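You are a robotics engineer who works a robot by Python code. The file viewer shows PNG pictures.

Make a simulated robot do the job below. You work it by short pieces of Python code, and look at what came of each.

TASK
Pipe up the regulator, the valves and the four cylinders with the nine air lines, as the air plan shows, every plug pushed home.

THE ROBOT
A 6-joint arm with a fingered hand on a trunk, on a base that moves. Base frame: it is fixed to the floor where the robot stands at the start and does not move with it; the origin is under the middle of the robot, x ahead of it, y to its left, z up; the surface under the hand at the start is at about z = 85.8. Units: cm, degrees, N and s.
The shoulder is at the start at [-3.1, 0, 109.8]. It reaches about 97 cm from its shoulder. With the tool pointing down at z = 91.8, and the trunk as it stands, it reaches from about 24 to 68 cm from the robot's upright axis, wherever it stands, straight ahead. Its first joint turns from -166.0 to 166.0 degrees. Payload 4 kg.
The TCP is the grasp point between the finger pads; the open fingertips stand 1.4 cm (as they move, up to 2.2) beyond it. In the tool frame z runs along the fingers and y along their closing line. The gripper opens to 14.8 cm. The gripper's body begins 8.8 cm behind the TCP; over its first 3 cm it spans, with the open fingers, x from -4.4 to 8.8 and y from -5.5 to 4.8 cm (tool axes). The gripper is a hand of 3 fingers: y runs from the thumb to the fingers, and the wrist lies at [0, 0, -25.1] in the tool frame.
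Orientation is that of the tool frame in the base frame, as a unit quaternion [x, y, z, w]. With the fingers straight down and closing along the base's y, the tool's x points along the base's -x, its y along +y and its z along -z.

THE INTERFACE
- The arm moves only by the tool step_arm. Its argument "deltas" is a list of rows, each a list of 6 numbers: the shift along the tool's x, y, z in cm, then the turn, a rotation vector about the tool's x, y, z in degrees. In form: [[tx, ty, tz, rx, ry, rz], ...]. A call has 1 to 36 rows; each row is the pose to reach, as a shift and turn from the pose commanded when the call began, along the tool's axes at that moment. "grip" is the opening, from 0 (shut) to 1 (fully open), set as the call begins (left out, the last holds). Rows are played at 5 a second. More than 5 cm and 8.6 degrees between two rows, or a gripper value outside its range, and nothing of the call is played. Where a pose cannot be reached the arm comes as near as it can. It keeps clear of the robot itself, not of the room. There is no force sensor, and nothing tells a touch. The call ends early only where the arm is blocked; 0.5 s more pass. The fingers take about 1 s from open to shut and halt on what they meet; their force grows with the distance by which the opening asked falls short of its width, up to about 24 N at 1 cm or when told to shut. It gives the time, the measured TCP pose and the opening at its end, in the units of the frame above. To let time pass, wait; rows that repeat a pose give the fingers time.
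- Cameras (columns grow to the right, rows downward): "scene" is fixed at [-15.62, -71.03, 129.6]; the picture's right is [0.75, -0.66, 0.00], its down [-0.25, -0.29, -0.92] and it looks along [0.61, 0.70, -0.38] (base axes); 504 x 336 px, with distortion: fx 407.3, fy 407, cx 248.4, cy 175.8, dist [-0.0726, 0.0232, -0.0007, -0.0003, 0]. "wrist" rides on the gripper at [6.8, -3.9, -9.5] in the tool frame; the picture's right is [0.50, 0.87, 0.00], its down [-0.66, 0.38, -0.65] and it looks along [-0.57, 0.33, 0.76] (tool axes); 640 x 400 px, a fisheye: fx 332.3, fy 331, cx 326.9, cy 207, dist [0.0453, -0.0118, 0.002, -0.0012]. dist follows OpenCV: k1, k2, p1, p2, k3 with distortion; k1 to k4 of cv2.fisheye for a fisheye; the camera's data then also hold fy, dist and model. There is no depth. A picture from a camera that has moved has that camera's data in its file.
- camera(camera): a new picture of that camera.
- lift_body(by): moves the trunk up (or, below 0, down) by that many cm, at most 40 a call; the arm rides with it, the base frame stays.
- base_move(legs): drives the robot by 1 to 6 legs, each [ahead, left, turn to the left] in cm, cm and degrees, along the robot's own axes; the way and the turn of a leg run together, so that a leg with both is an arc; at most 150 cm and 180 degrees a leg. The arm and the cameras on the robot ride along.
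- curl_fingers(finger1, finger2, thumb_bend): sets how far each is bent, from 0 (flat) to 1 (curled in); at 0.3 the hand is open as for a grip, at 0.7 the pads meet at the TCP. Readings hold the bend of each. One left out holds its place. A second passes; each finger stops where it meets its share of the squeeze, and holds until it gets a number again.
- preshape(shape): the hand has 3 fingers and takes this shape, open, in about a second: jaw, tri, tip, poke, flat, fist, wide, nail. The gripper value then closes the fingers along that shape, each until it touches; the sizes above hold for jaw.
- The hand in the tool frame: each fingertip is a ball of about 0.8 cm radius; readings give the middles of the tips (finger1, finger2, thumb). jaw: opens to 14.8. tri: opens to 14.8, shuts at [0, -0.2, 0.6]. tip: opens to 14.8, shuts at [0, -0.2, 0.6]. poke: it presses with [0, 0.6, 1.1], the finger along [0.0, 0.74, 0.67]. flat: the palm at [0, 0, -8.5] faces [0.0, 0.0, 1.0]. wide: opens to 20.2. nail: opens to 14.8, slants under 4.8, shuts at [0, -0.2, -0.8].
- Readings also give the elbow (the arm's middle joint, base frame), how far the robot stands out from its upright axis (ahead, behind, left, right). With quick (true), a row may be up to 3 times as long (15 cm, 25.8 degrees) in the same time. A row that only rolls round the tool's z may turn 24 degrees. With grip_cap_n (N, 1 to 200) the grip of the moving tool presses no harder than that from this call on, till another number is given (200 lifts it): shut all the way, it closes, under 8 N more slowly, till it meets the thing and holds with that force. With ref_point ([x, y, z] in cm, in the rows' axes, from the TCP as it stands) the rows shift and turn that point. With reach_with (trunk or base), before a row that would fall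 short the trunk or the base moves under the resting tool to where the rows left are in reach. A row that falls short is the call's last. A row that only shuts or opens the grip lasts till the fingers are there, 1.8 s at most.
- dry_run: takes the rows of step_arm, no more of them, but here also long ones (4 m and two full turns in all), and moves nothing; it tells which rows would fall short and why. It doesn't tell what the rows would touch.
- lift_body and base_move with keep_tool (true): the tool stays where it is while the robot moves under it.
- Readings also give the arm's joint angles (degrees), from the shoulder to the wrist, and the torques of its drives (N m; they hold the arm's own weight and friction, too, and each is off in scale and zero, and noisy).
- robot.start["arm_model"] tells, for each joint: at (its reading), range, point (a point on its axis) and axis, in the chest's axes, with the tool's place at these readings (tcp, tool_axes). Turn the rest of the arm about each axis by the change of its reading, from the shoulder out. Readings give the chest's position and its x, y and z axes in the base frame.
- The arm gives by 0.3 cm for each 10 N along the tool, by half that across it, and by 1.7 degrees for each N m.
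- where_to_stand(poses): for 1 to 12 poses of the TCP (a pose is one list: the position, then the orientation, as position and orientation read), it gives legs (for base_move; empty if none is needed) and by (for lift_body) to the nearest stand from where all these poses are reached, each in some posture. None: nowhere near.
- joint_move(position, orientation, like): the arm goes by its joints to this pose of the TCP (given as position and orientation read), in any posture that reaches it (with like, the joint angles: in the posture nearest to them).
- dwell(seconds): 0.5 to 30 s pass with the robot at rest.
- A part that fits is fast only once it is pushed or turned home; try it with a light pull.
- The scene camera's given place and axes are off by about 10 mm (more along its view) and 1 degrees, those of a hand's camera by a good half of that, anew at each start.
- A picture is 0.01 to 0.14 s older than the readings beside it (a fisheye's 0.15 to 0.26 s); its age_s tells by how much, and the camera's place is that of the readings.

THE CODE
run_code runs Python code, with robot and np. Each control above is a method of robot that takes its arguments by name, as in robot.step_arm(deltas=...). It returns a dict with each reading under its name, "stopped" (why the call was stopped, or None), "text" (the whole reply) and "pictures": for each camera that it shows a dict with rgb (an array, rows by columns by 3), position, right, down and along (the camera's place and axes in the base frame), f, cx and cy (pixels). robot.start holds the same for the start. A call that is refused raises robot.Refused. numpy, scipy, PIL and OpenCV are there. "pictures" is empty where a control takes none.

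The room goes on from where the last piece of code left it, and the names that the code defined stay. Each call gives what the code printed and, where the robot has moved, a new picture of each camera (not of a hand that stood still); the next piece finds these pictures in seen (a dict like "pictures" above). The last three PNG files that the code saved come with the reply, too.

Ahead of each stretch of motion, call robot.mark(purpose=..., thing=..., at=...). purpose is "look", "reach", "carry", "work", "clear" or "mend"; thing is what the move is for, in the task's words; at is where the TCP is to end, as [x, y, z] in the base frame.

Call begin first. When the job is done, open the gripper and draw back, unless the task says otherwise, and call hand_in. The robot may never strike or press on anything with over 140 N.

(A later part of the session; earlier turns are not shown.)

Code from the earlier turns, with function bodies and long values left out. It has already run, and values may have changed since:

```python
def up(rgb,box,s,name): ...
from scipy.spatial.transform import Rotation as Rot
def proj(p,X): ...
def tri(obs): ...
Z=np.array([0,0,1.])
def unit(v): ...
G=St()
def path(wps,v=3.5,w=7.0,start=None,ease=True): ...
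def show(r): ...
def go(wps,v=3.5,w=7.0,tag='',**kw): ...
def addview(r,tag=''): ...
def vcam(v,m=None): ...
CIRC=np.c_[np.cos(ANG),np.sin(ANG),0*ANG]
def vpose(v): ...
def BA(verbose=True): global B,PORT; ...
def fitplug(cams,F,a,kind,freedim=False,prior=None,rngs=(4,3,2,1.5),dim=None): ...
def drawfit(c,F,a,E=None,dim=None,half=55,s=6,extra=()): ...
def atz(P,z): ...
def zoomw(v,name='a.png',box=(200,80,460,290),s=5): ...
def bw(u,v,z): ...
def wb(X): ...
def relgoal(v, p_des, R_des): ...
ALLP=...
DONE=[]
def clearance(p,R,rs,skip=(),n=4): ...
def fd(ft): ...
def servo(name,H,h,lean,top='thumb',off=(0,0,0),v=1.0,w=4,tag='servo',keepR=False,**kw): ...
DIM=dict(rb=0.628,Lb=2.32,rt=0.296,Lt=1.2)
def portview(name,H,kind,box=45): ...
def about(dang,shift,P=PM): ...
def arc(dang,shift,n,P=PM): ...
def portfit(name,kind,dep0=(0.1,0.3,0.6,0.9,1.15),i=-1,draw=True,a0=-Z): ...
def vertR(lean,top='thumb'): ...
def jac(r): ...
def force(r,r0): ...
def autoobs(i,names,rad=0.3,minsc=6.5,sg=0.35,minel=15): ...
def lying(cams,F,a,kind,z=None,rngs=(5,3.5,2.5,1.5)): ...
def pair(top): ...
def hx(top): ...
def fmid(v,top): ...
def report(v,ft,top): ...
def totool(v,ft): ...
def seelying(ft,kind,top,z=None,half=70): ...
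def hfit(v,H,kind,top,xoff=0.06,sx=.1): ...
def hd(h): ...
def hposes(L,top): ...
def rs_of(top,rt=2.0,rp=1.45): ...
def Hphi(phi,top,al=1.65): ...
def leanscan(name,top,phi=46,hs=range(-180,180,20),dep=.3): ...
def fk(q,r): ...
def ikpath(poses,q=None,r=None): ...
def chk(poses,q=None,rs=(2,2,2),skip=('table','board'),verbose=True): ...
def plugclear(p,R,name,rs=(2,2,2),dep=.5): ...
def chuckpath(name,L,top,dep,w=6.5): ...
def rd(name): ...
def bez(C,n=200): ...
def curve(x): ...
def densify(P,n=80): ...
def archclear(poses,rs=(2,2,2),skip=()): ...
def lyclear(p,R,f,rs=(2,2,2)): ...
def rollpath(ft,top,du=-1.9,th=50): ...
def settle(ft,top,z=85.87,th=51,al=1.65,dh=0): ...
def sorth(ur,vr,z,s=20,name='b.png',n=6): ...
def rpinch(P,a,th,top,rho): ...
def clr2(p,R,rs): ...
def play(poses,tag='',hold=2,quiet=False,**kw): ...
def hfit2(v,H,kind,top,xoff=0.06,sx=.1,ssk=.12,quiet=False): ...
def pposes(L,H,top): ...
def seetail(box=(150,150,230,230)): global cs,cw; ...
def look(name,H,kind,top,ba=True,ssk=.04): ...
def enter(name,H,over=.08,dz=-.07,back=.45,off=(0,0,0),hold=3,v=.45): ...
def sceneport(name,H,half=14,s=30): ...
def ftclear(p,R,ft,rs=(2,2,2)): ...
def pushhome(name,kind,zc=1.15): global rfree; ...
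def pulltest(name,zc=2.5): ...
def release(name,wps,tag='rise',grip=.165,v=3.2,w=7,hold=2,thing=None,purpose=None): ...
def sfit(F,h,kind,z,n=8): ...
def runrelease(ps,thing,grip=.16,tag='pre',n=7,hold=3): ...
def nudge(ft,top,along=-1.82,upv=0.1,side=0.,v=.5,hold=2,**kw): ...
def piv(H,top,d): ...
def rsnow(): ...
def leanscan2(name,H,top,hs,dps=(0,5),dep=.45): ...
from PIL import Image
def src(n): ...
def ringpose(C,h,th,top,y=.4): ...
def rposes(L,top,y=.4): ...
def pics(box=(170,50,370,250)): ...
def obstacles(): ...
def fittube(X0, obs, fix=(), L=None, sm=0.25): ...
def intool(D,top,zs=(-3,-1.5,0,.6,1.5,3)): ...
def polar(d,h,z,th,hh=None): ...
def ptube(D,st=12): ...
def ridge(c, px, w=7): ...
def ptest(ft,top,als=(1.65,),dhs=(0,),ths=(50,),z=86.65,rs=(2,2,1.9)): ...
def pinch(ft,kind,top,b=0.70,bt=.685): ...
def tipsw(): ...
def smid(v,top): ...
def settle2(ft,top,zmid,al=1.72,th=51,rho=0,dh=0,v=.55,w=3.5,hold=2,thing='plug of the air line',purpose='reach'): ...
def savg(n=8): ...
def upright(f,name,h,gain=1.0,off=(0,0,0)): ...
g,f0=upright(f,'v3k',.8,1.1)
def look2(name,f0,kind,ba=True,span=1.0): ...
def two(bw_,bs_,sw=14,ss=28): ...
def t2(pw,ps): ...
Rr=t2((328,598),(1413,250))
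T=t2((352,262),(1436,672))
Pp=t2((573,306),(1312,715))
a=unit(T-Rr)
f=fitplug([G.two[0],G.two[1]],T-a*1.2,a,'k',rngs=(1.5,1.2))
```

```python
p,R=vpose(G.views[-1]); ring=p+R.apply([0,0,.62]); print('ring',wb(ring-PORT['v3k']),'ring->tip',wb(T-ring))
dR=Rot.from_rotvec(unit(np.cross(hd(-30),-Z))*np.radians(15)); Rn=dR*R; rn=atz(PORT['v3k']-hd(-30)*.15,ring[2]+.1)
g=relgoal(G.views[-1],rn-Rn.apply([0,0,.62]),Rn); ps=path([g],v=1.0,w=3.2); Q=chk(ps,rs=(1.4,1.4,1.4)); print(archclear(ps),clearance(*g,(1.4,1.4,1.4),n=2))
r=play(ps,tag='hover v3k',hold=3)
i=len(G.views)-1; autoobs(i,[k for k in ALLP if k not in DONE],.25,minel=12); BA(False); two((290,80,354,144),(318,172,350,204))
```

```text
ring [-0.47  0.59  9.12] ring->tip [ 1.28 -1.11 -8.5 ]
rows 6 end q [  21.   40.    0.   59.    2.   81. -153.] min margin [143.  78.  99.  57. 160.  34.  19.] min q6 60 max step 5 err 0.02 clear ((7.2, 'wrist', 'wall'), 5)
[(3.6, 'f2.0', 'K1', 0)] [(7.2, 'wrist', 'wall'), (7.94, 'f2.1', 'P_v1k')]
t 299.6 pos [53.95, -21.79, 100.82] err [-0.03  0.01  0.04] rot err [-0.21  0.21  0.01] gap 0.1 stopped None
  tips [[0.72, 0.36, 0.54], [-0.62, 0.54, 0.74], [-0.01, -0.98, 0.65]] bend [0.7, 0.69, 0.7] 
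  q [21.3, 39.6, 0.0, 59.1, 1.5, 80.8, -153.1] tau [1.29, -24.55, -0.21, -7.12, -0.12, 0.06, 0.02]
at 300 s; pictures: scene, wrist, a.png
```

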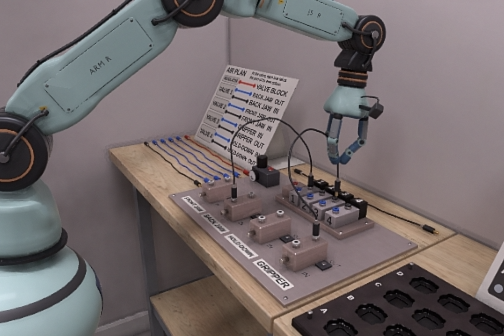

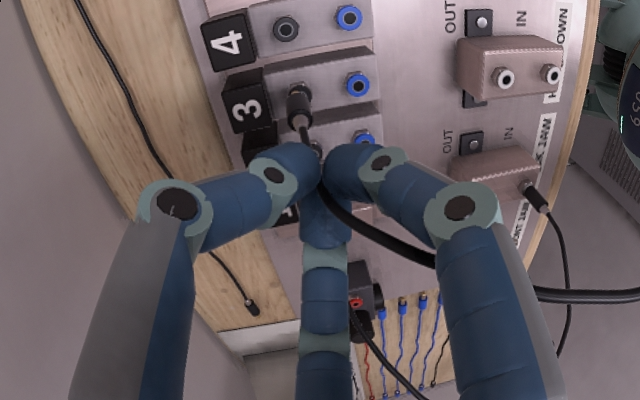

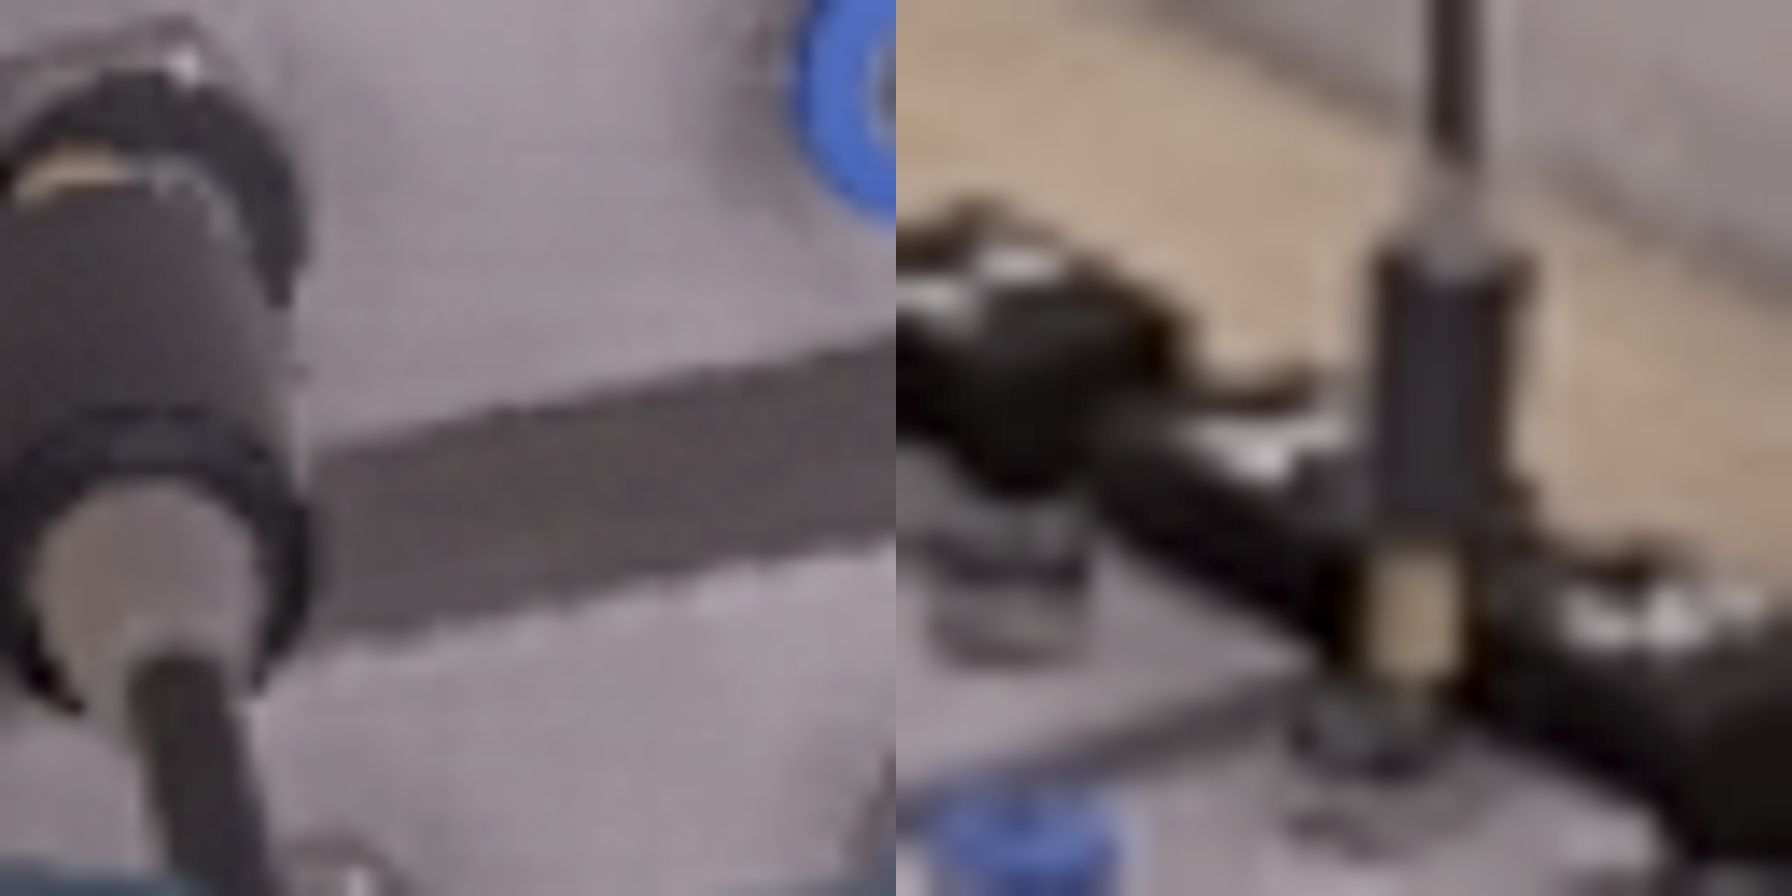

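```python
Rr=t2((140,570),(1451,268)); T=t2((80,210),(1413,688)); Pp=t2((141,234),(1368,728)); a=unit(T-Rr)
print('len',np.linalg.norm(T-Rr),'axis',wb(a),'tip-port',wb(T-Pp),'port err',wb(Pp-PORT['v3k']),'tip-PORT',wb(T-PORT['v3k']))
c,cs=G.two[:2]; print((proj(c,PORT['v3k'])+.5-[290,80])*14,(proj(cs,PORT['v3k'])+.5-[318,172])*28+[896,0])
f=fitplug([c,cs],T-a*1.2,a,'k',rngs=(1.5,1.2)); print(wb(f['F']+f['a']*1.2-PORT['v3k']),wb(f['a']),f['n'],f['rms'])
ex=[PORT['v3k']+CIRC[j]*r_ for j in range(0,36,3) for r_ in(.3,.74)]
Image.fromarray(np.hstack([drawfit(c,f['F'],f['a'],f['E'][0],None,32,13,extra=ex),drawfit(cs,f['F'],f['a'],f['E'][1],None,16,26,extra=ex)])).save('a.png')
```

```text
pt [ 57.13 -12.89  95.04] miss 0.10
pt [ 57.11 -12.92  91.44] miss 0.12
pt [ 56.9  -12.64  91.04] miss 0.06
len 3.6035454706134917 axis [-0.   -0.01 -1.  ] tip-port [ 0.21 -0.29  0.4 ] port err [-0.01 -0.09  0.15] tip-PORT [ 0.2  -0.38  0.55]
[145.93 246.16] [1363.49  742.42]
[ 0.23 -0.33  0.45] [-0.   -0.01 -1.  ] [28, 20] 0.7891042066418186
at 300 s; pictures: a.png
```

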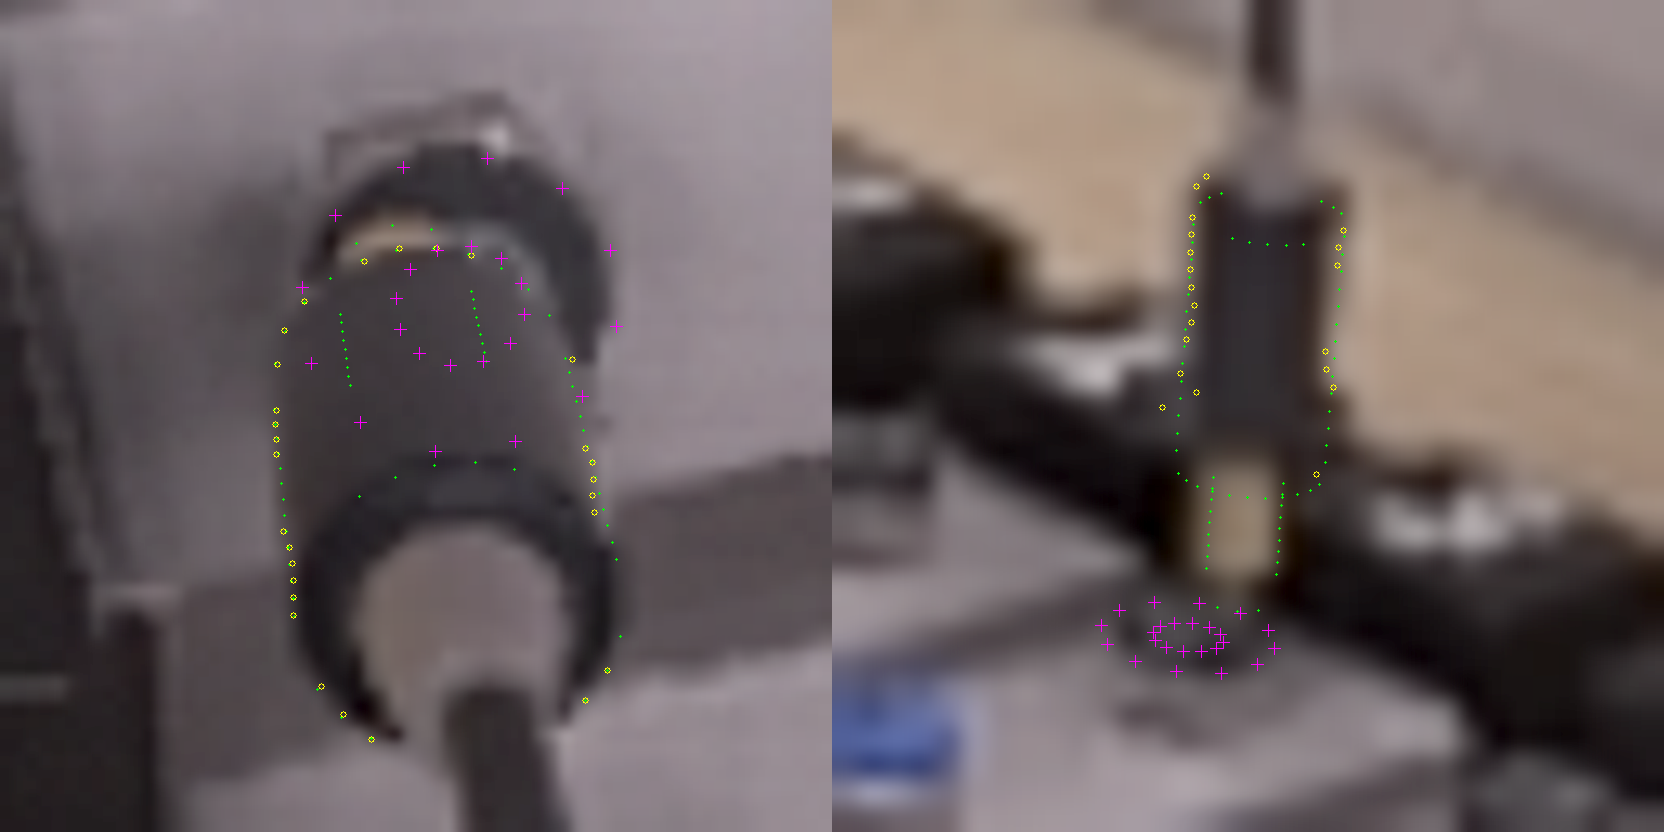

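```python
p0=vpose(G.views[-1])[0]
r=go([(G.p+bw(-.21,.31,-.22),G.R)],v=.25,tag='hover v3k',hold=3)
i=len(G.views)-1; autoobs(i,[k for k in ALLP if k not in DONE+['v3k']],.25,minel=12); BA(False); print('moved',wb(vpose(G.views[-1])[0]-p0)); two((270,74,334,138),(318,172,350,204))
c,cs=G.two[:2]; print((proj(c,PORT['v3k'])+.5-[270,74])*14,(proj(cs,PORT['v3k'])+.5-[318,172])*28+[896,0])
```

```text
t 301.1 pos [53.86, -21.44, 100.68] err [0.04 0.02 0.12] rot err [-0.02  0.04 -0.01] gap 0.1 stopped None
  tips [[0.72, 0.36, 0.54], [-0.62, 0.54, 0.74], [-0.01, -0.98, 0.65]] bend [0.7, 0.69, 0.7] 
  q [21.0, 39.4, 0.0, 59.9, 1.5, 80.3, -152.8] tau [1.44, -23.69, 0.02, -7.32, -0.09, 0.06, 0.04]
moved [-0.11  0.34 -0.21]
[392.36 278.76] [1363.5   742.39]
at 301 s; pictures: scene, wrist, a.png
```

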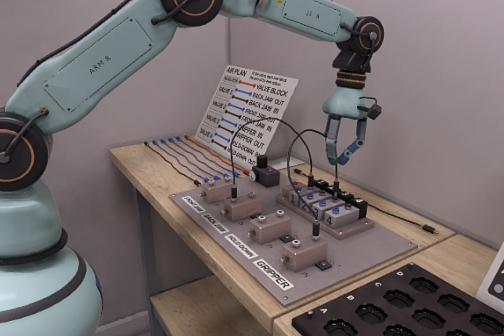

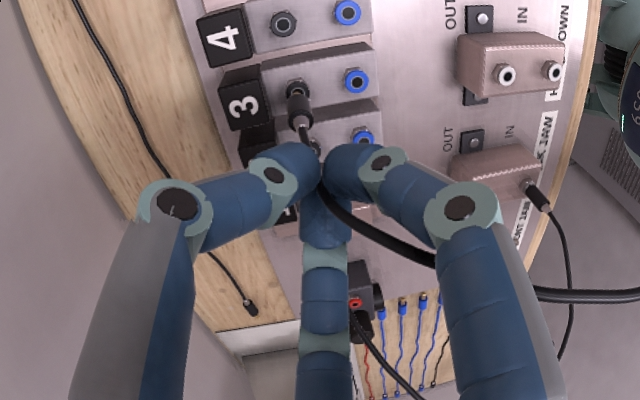

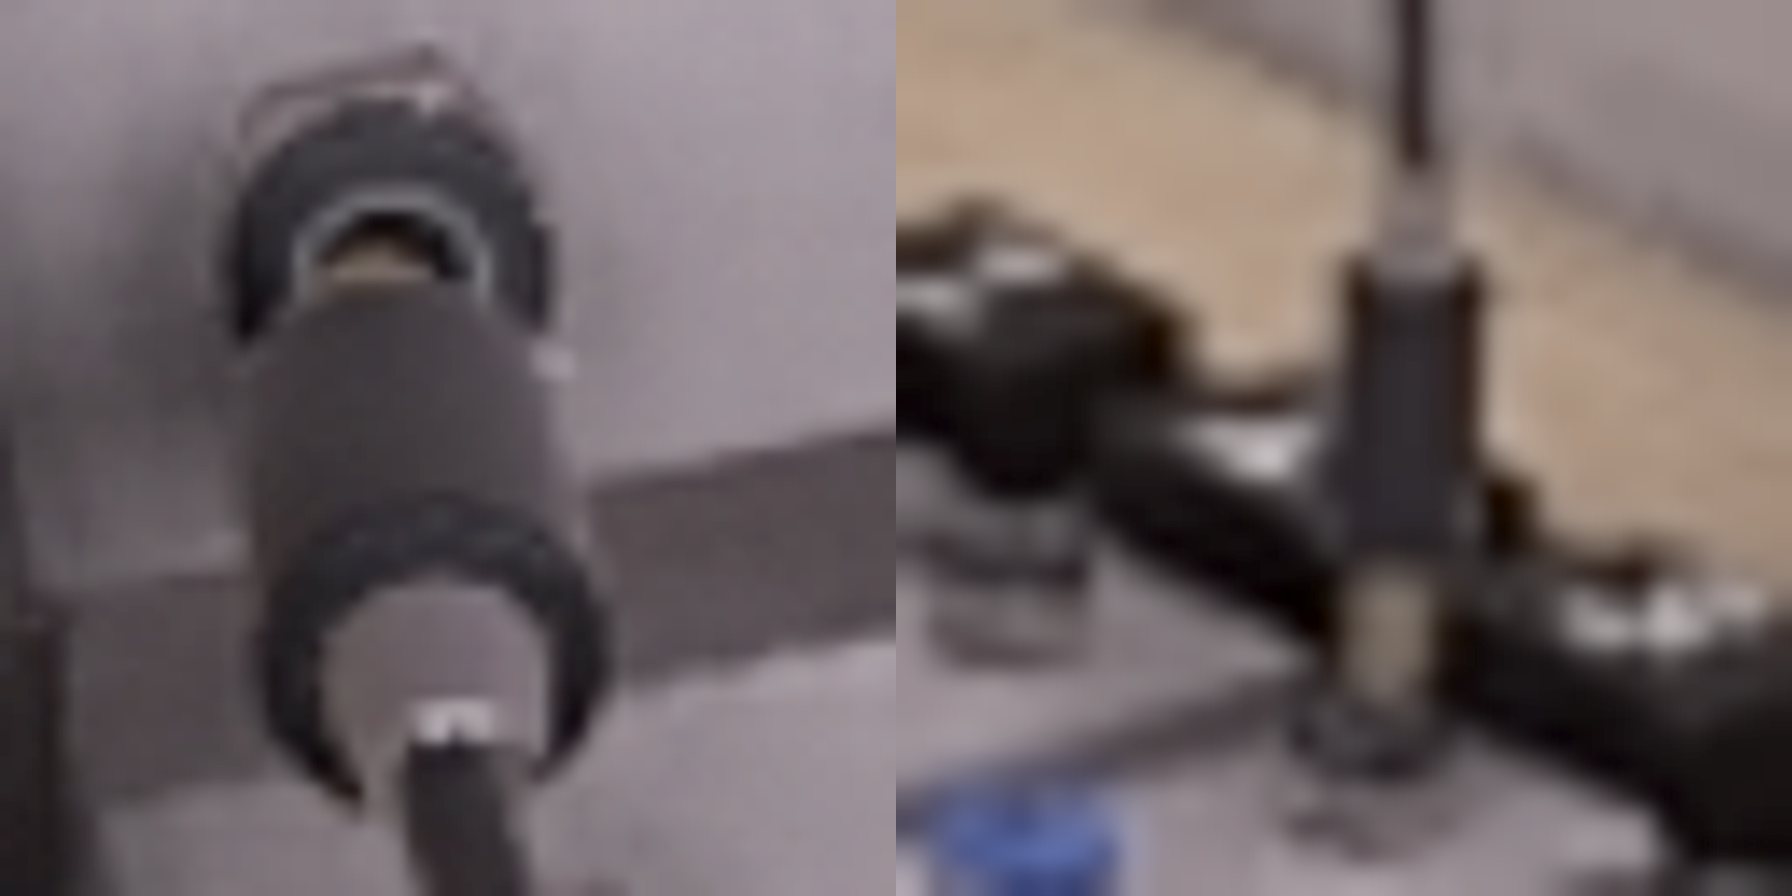

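```python
rfree=G.r
robot.mark(purpose='work',thing='enter the black plug in valve 3',at=(G.p-Z*.9).tolist())
r=play([(G.p+bw(-.1,.04,-.03),G.R)]*2+path([(G.p+bw(-.1,.04,-.9),G.R)],v=.25,ease=False,start=(G.p+bw(-.1,.04,-.03),G.R)),tag='enter',hold=2); print(force(G.r,rfree))
two((262,70,326,134),(318,172,350,204))
```

```text
t 302.9 pos [53.84, -21.5, 99.78] err [ 0.11 -0.1   0.12] rot err [-0.02  0.04 -0.01] gap 0.14 stopped None
  tips [[0.77, 0.46, 0.52], [-0.62, 0.54, 0.74], [-0.01, -0.98, 0.65]] bend [0.69, 0.69, 0.7] 
  q [21.0, 39.5, 0.0, 61.1, 1.5, 79.0, -152.8] tau [1.02, -22.85, -0.29, -6.81, -0.1, -0.01, 0.07]
[-0.06 -0.04  1.54]
at 303 s; pictures: scene, wrist, a.png
```

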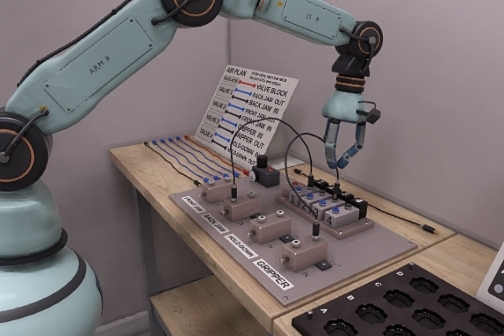

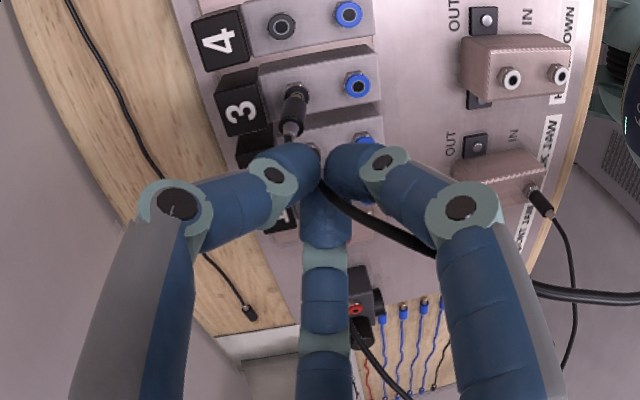

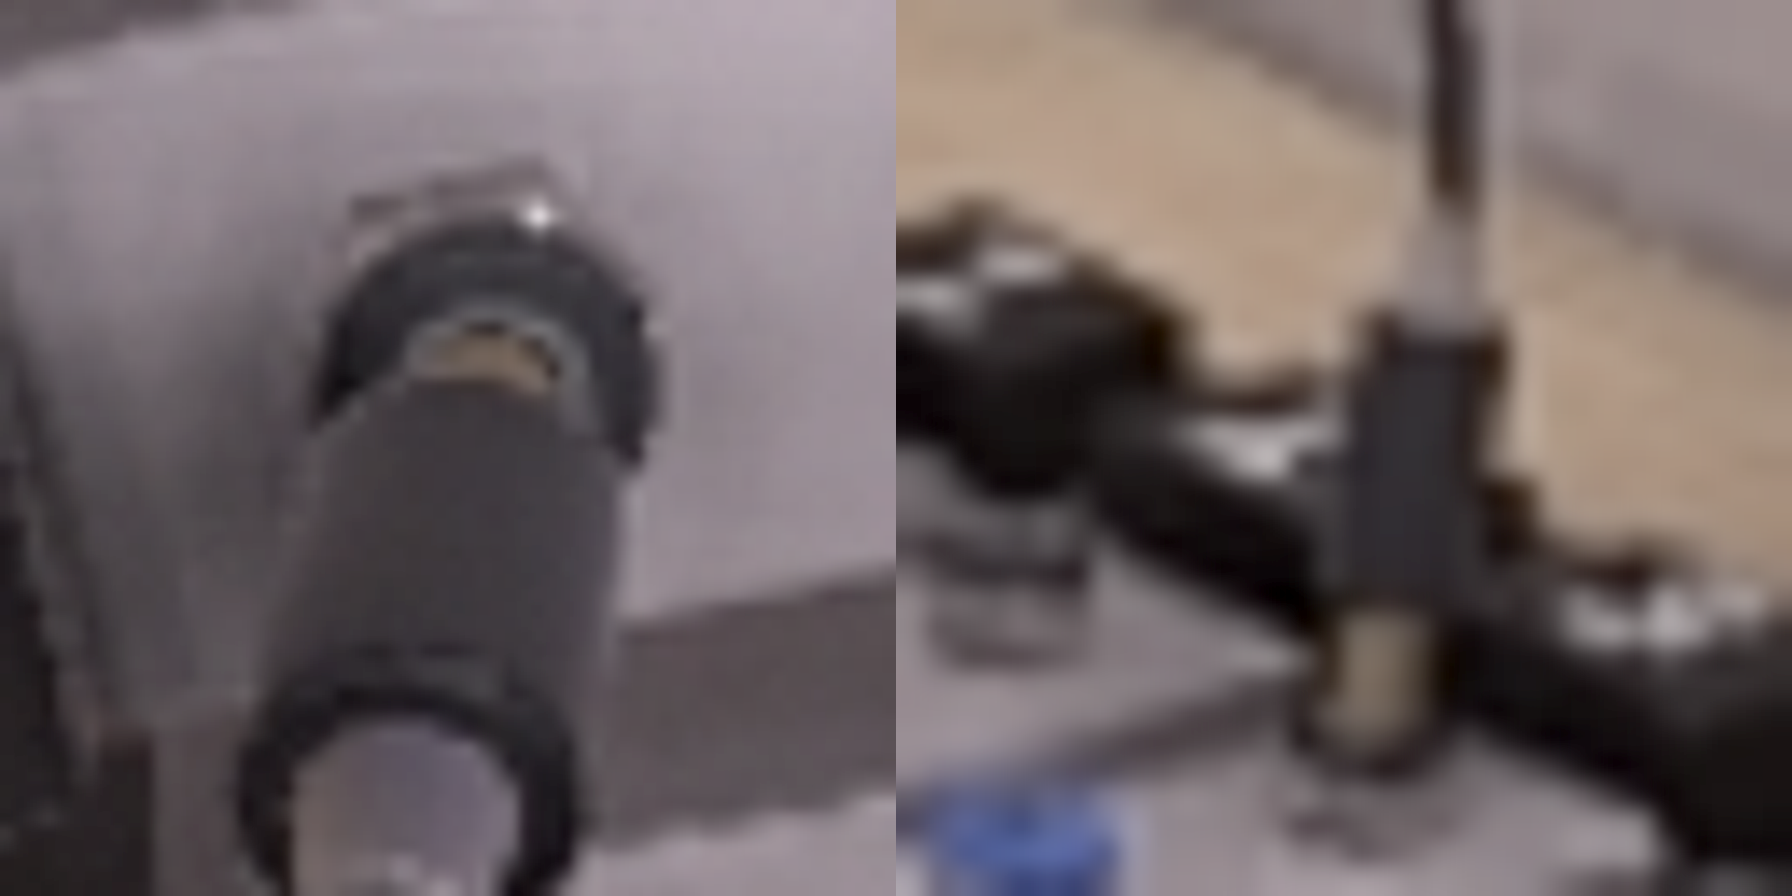

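```python
Rr=t2((410,810),(1432,333)); P=PORT['v3k']; a=unit(P-Rr); print('axis',wb(a),'depth %.2f'%(3.52-np.linalg.norm(P-Rr)))
def portfit2(name,kind,a0,deps=(.2,.4,.7,1.0)):
    c=vcam(G.views[-1]); cs=savg(); P=PORT[name]; best=None
    def pr(F,a):
        s=(P[2]-F[2])/a[2]; q=F+a*s-P; return np.repeat(q[:2]/.06,3)
    for d0 in deps:
        f=fitplug([c,cs],P-a0*(DIM['Lt']-d0),a0,kind,prior=pr,rngs=(2.5,2,1.5),dim=dict(DIM,Lt=max(DIM['Lt']-d0-.05,.36))); sc=sum(f['n'])/(.5+f['rms'])
        if best is None or sc>best[0]: best=(sc,f)
    f=best[1]; gap=(P[2]-f['F'][2])/f['a'][2]; print('depth %.2f'%(1.2-gap),'axis',wb(f['a']),'tilt %.1f'%np.degrees(np.arccos(-f['a'][2])),f['n'],'%.2f'%f['rms'])
    Image.fromarray(np.hstack([drawfit(c,f['F'],f['a'],f['E'][0],f['dim'],42,10),drawfit(cs,f['F'],f['a'],f['E'][1],f['dim'],21,20)])).save('a.png'); f['dep']=1.2-gap; return f
f=portfit2('v3k','k',a); p,R=vpose(G.views[-1]); print('ring',wb(p+R.apply([0,0,.62])-P))
```

```text
pt [ 57.38 -12.47  94.29] miss 0.05
axis [-0.14 -0.02 -0.99] depth 0.09
depth 0.13 axis [-0.13 -0.01 -0.99] tilt 7.6 [28, 23] 0.97
ring [-0.4   0.35  8.18]
at 303 s; pictures: a.png
```

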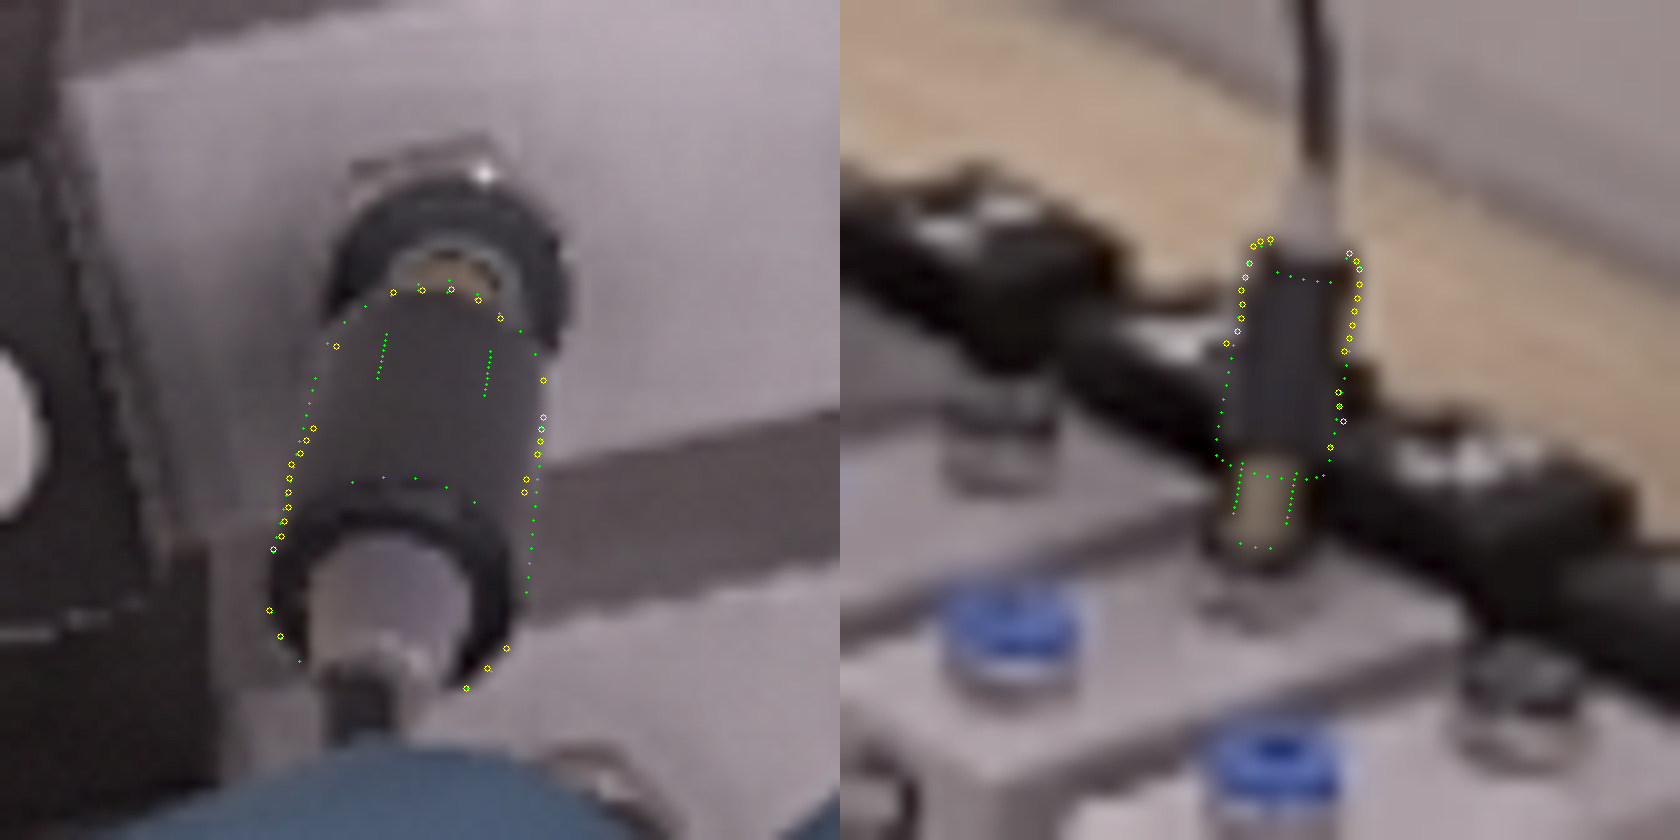

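```python
r=robot.curl_fingers(finger1=.683,finger2=.683,thumb_bend=.683); G.r=r; show(r); addview(r,'ring'); a1=zoomw(G.views[-1],None,(250,70,400,220),6)
robot.mark(purpose='reach',thing='black plug in valve 3: slide the fingers down its tube',at=(G.p-Z*3.2).tolist())
r=go([(G.p+bw(.05,-.2,-1.2),G.R)],v=.4,tag='slide',hold=1); print(force(G.r,rfree))
f=portfit2('v3k','k',f['a']); Image.fromarray(np.hstack([a1,zoomw(G.views[-1],None,(250,70,400,220),6)])).save('b.png'); up(G.views[-1]['s']['rgb'],(300,130,370,210),12,'s.png')
```

```text
t 303.8 pos [53.84, -21.5, 99.73] err [ 0.11 -0.1   0.07] rot err [-0.21  0.21  0.01] gap 0.55 stopped None
  tips [[1.02, 0.53, 0.61], [-1.03, 0.66, 0.55], [-0.03, -1.26, 0.5]] bend [0.68, 0.68, 0.68] 
  q [20.9, 39.6, 0.0, 61.1, 1.5, 78.9, -152.8] tau [1.15, -24.04, -0.13, -7.02, -0.14, 0.07, 0.01]
t 305.4 pos [53.8, -21.78, 98.46] err [ 0.05 -0.17  0.  ] rot err [-0.21  0.21  0.01] gap 0.55 stopped None
  tips [[1.02, 0.53, 0.61], [-1.03, 0.66, 0.55], [-0.03, -1.26, 0.5]] bend [0.68, 0.68, 0.68] 
  q [21.1, 40.2, 0.0, 61.9, 1.5, 77.5, -153.0] tau [1.1, -24.2, 0.05, -7.13, -0.11, 0.06, 0.02]
[ 0.03 -0.06 -0.26]
depth 0.17 axis [-0.09  0.01 -1.  ] tilt 5.0 [31, 19] 1.03
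at 306 s; pictures: scene, wrist, a.png, b.png, s.png
```

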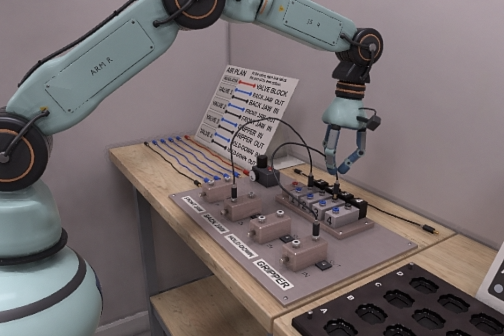

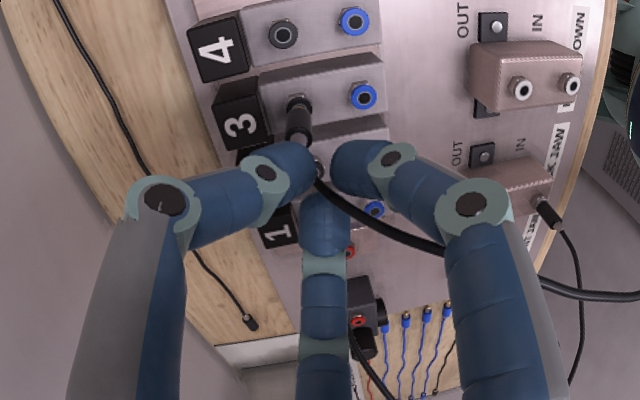

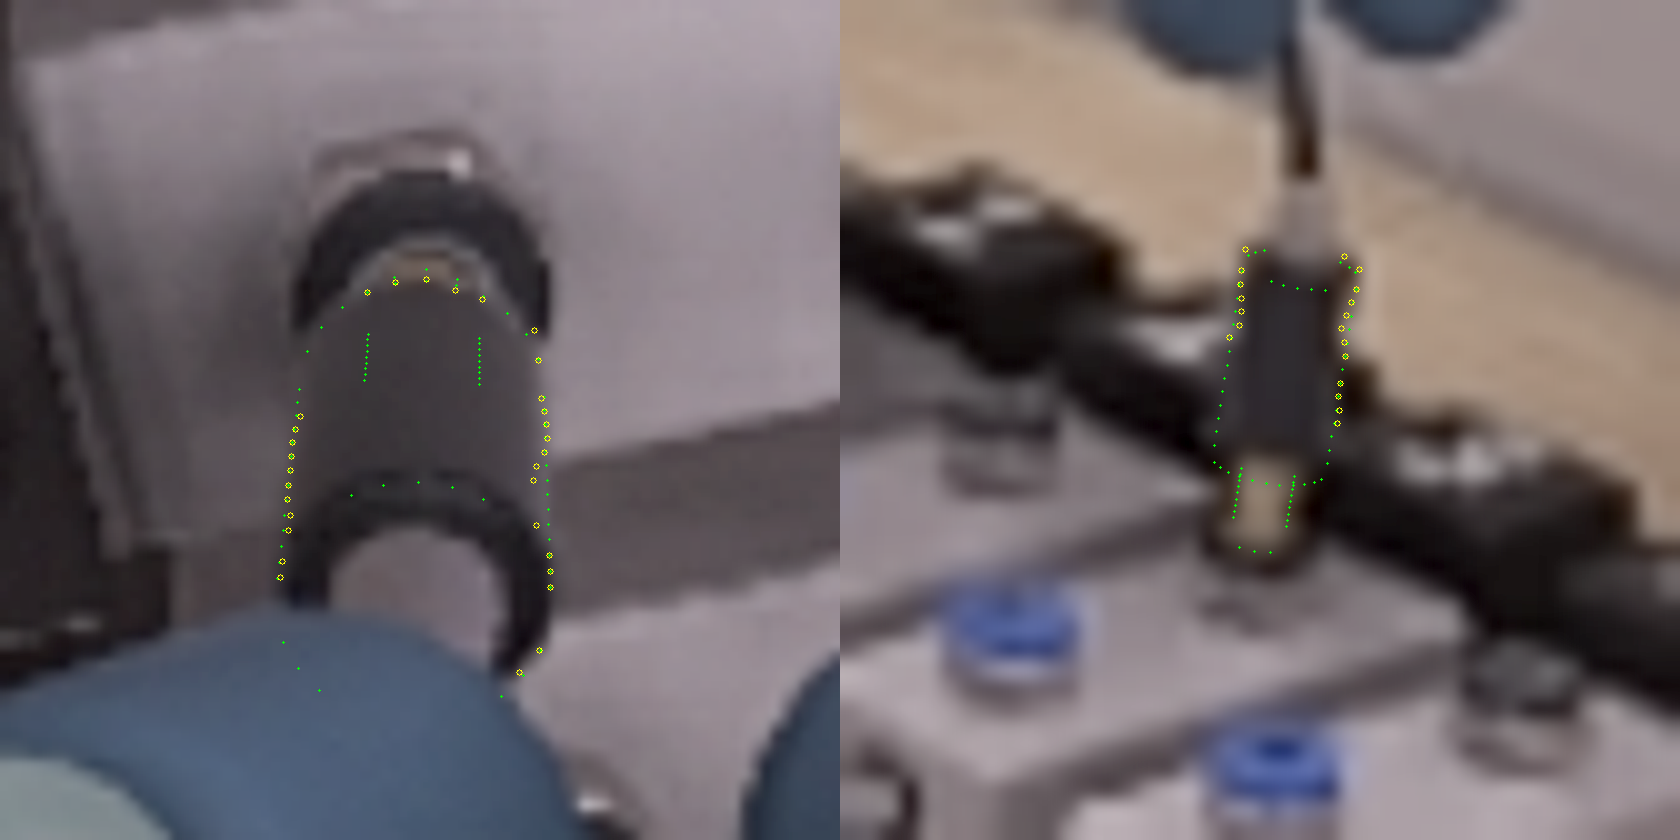

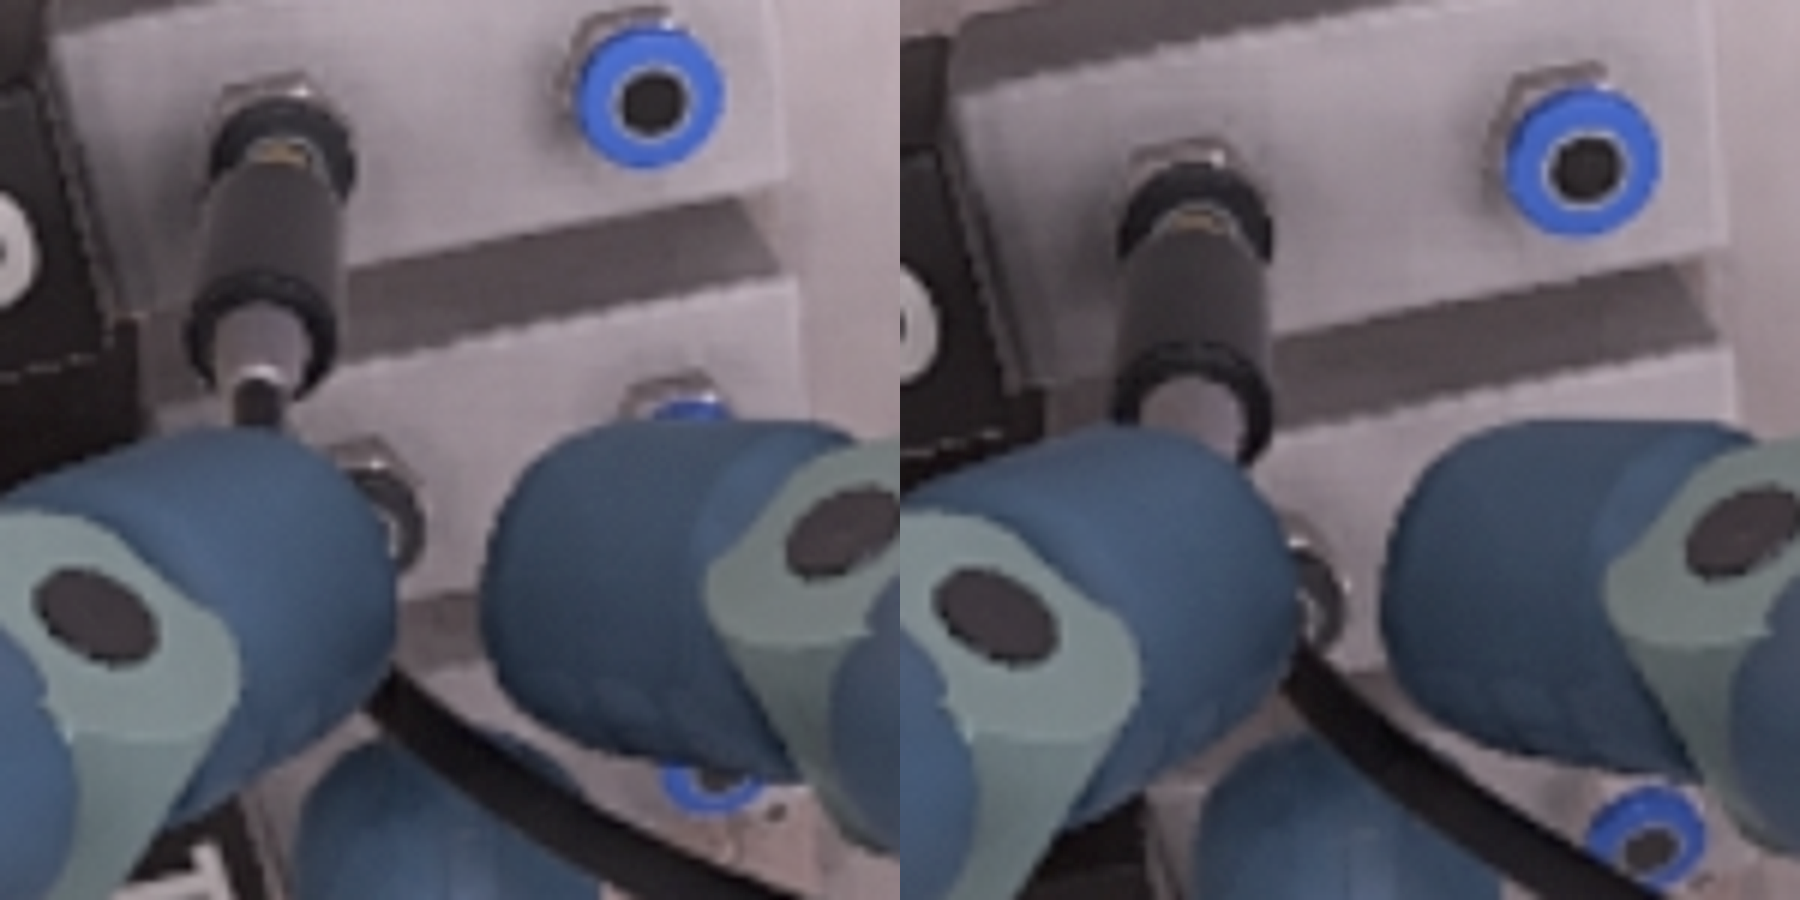

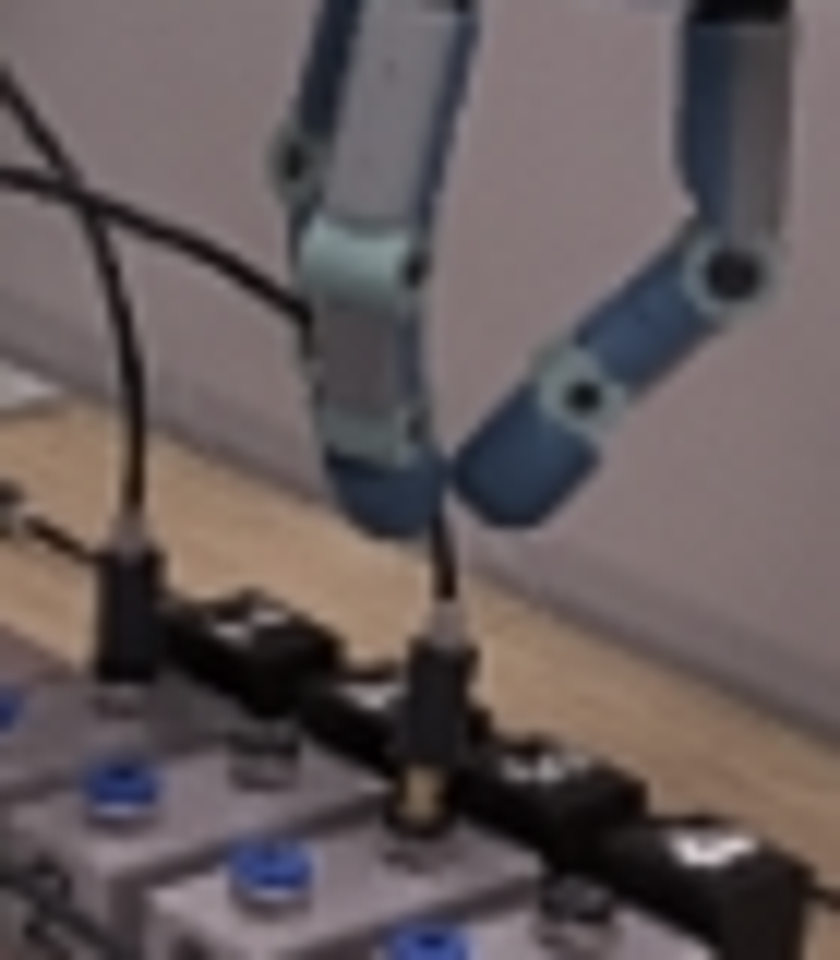

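```python
vw=G.views[-1]; p,R=vpose(vw); ax=np.cross(R.apply(Z),-Z); Rv=Rot.from_rotvec(unit(ax)*np.arcsin(np.linalg.norm(ax))*.7)*R
g=relgoal(vw,PORT['v3k']+Z*4.55-Rv.apply([0,0,.6]),Rv); ps=path([g],v=.55,w=2); Q=chk(ps,rs=(1.4,1.4,1.4)); print(archclear(ps))
r=play(ps,tag='slide',hold=1); rfree=G.r
up(G.views[-1]['s']['rgb'],(310,160,360,210),18,'s.png'); Image.fromarray(zoomw(G.views[-1],None,(250,70,400,220),6)).save('b.png')
p,R=vpose(G.views[-1]); print('ring',wb(p+R.apply([0,0,.62])-PORT['v3k']))
```

```text
rows 6 end q [  22.   38.    0.   71.    3.   66. -154.] min margin [142.  78.  99.  61. 161.  39.  18.] min q6 66 max step 2 err 0.01 clear ((3.71, 'th.2', 'c_v3k'), 5)
[(3.0, 'f2.0', 'K1', 5)]
t 307.2 pos [54.11, -21.91, 95.99] err [ 0.13 -0.1  -0.08] rot err [0.2  0.11 0.01] gap 0.55 stopped None
  tips [[1.02, 0.53, 0.61], [-1.03, 0.66, 0.55], [-0.03, -1.26, 0.5]] bend [0.68, 0.68, 0.68] 
  q [21.7, 37.9, 0.0, 70.4, 3.3, 65.9, -154.4] tau [1.14, -23.86, -0.11, -6.51, -0.01, -0.12, 0.02]
ring [0.11 0.05 4.45]
at 307 s; pictures: scene, wrist, s.png, b.png
```

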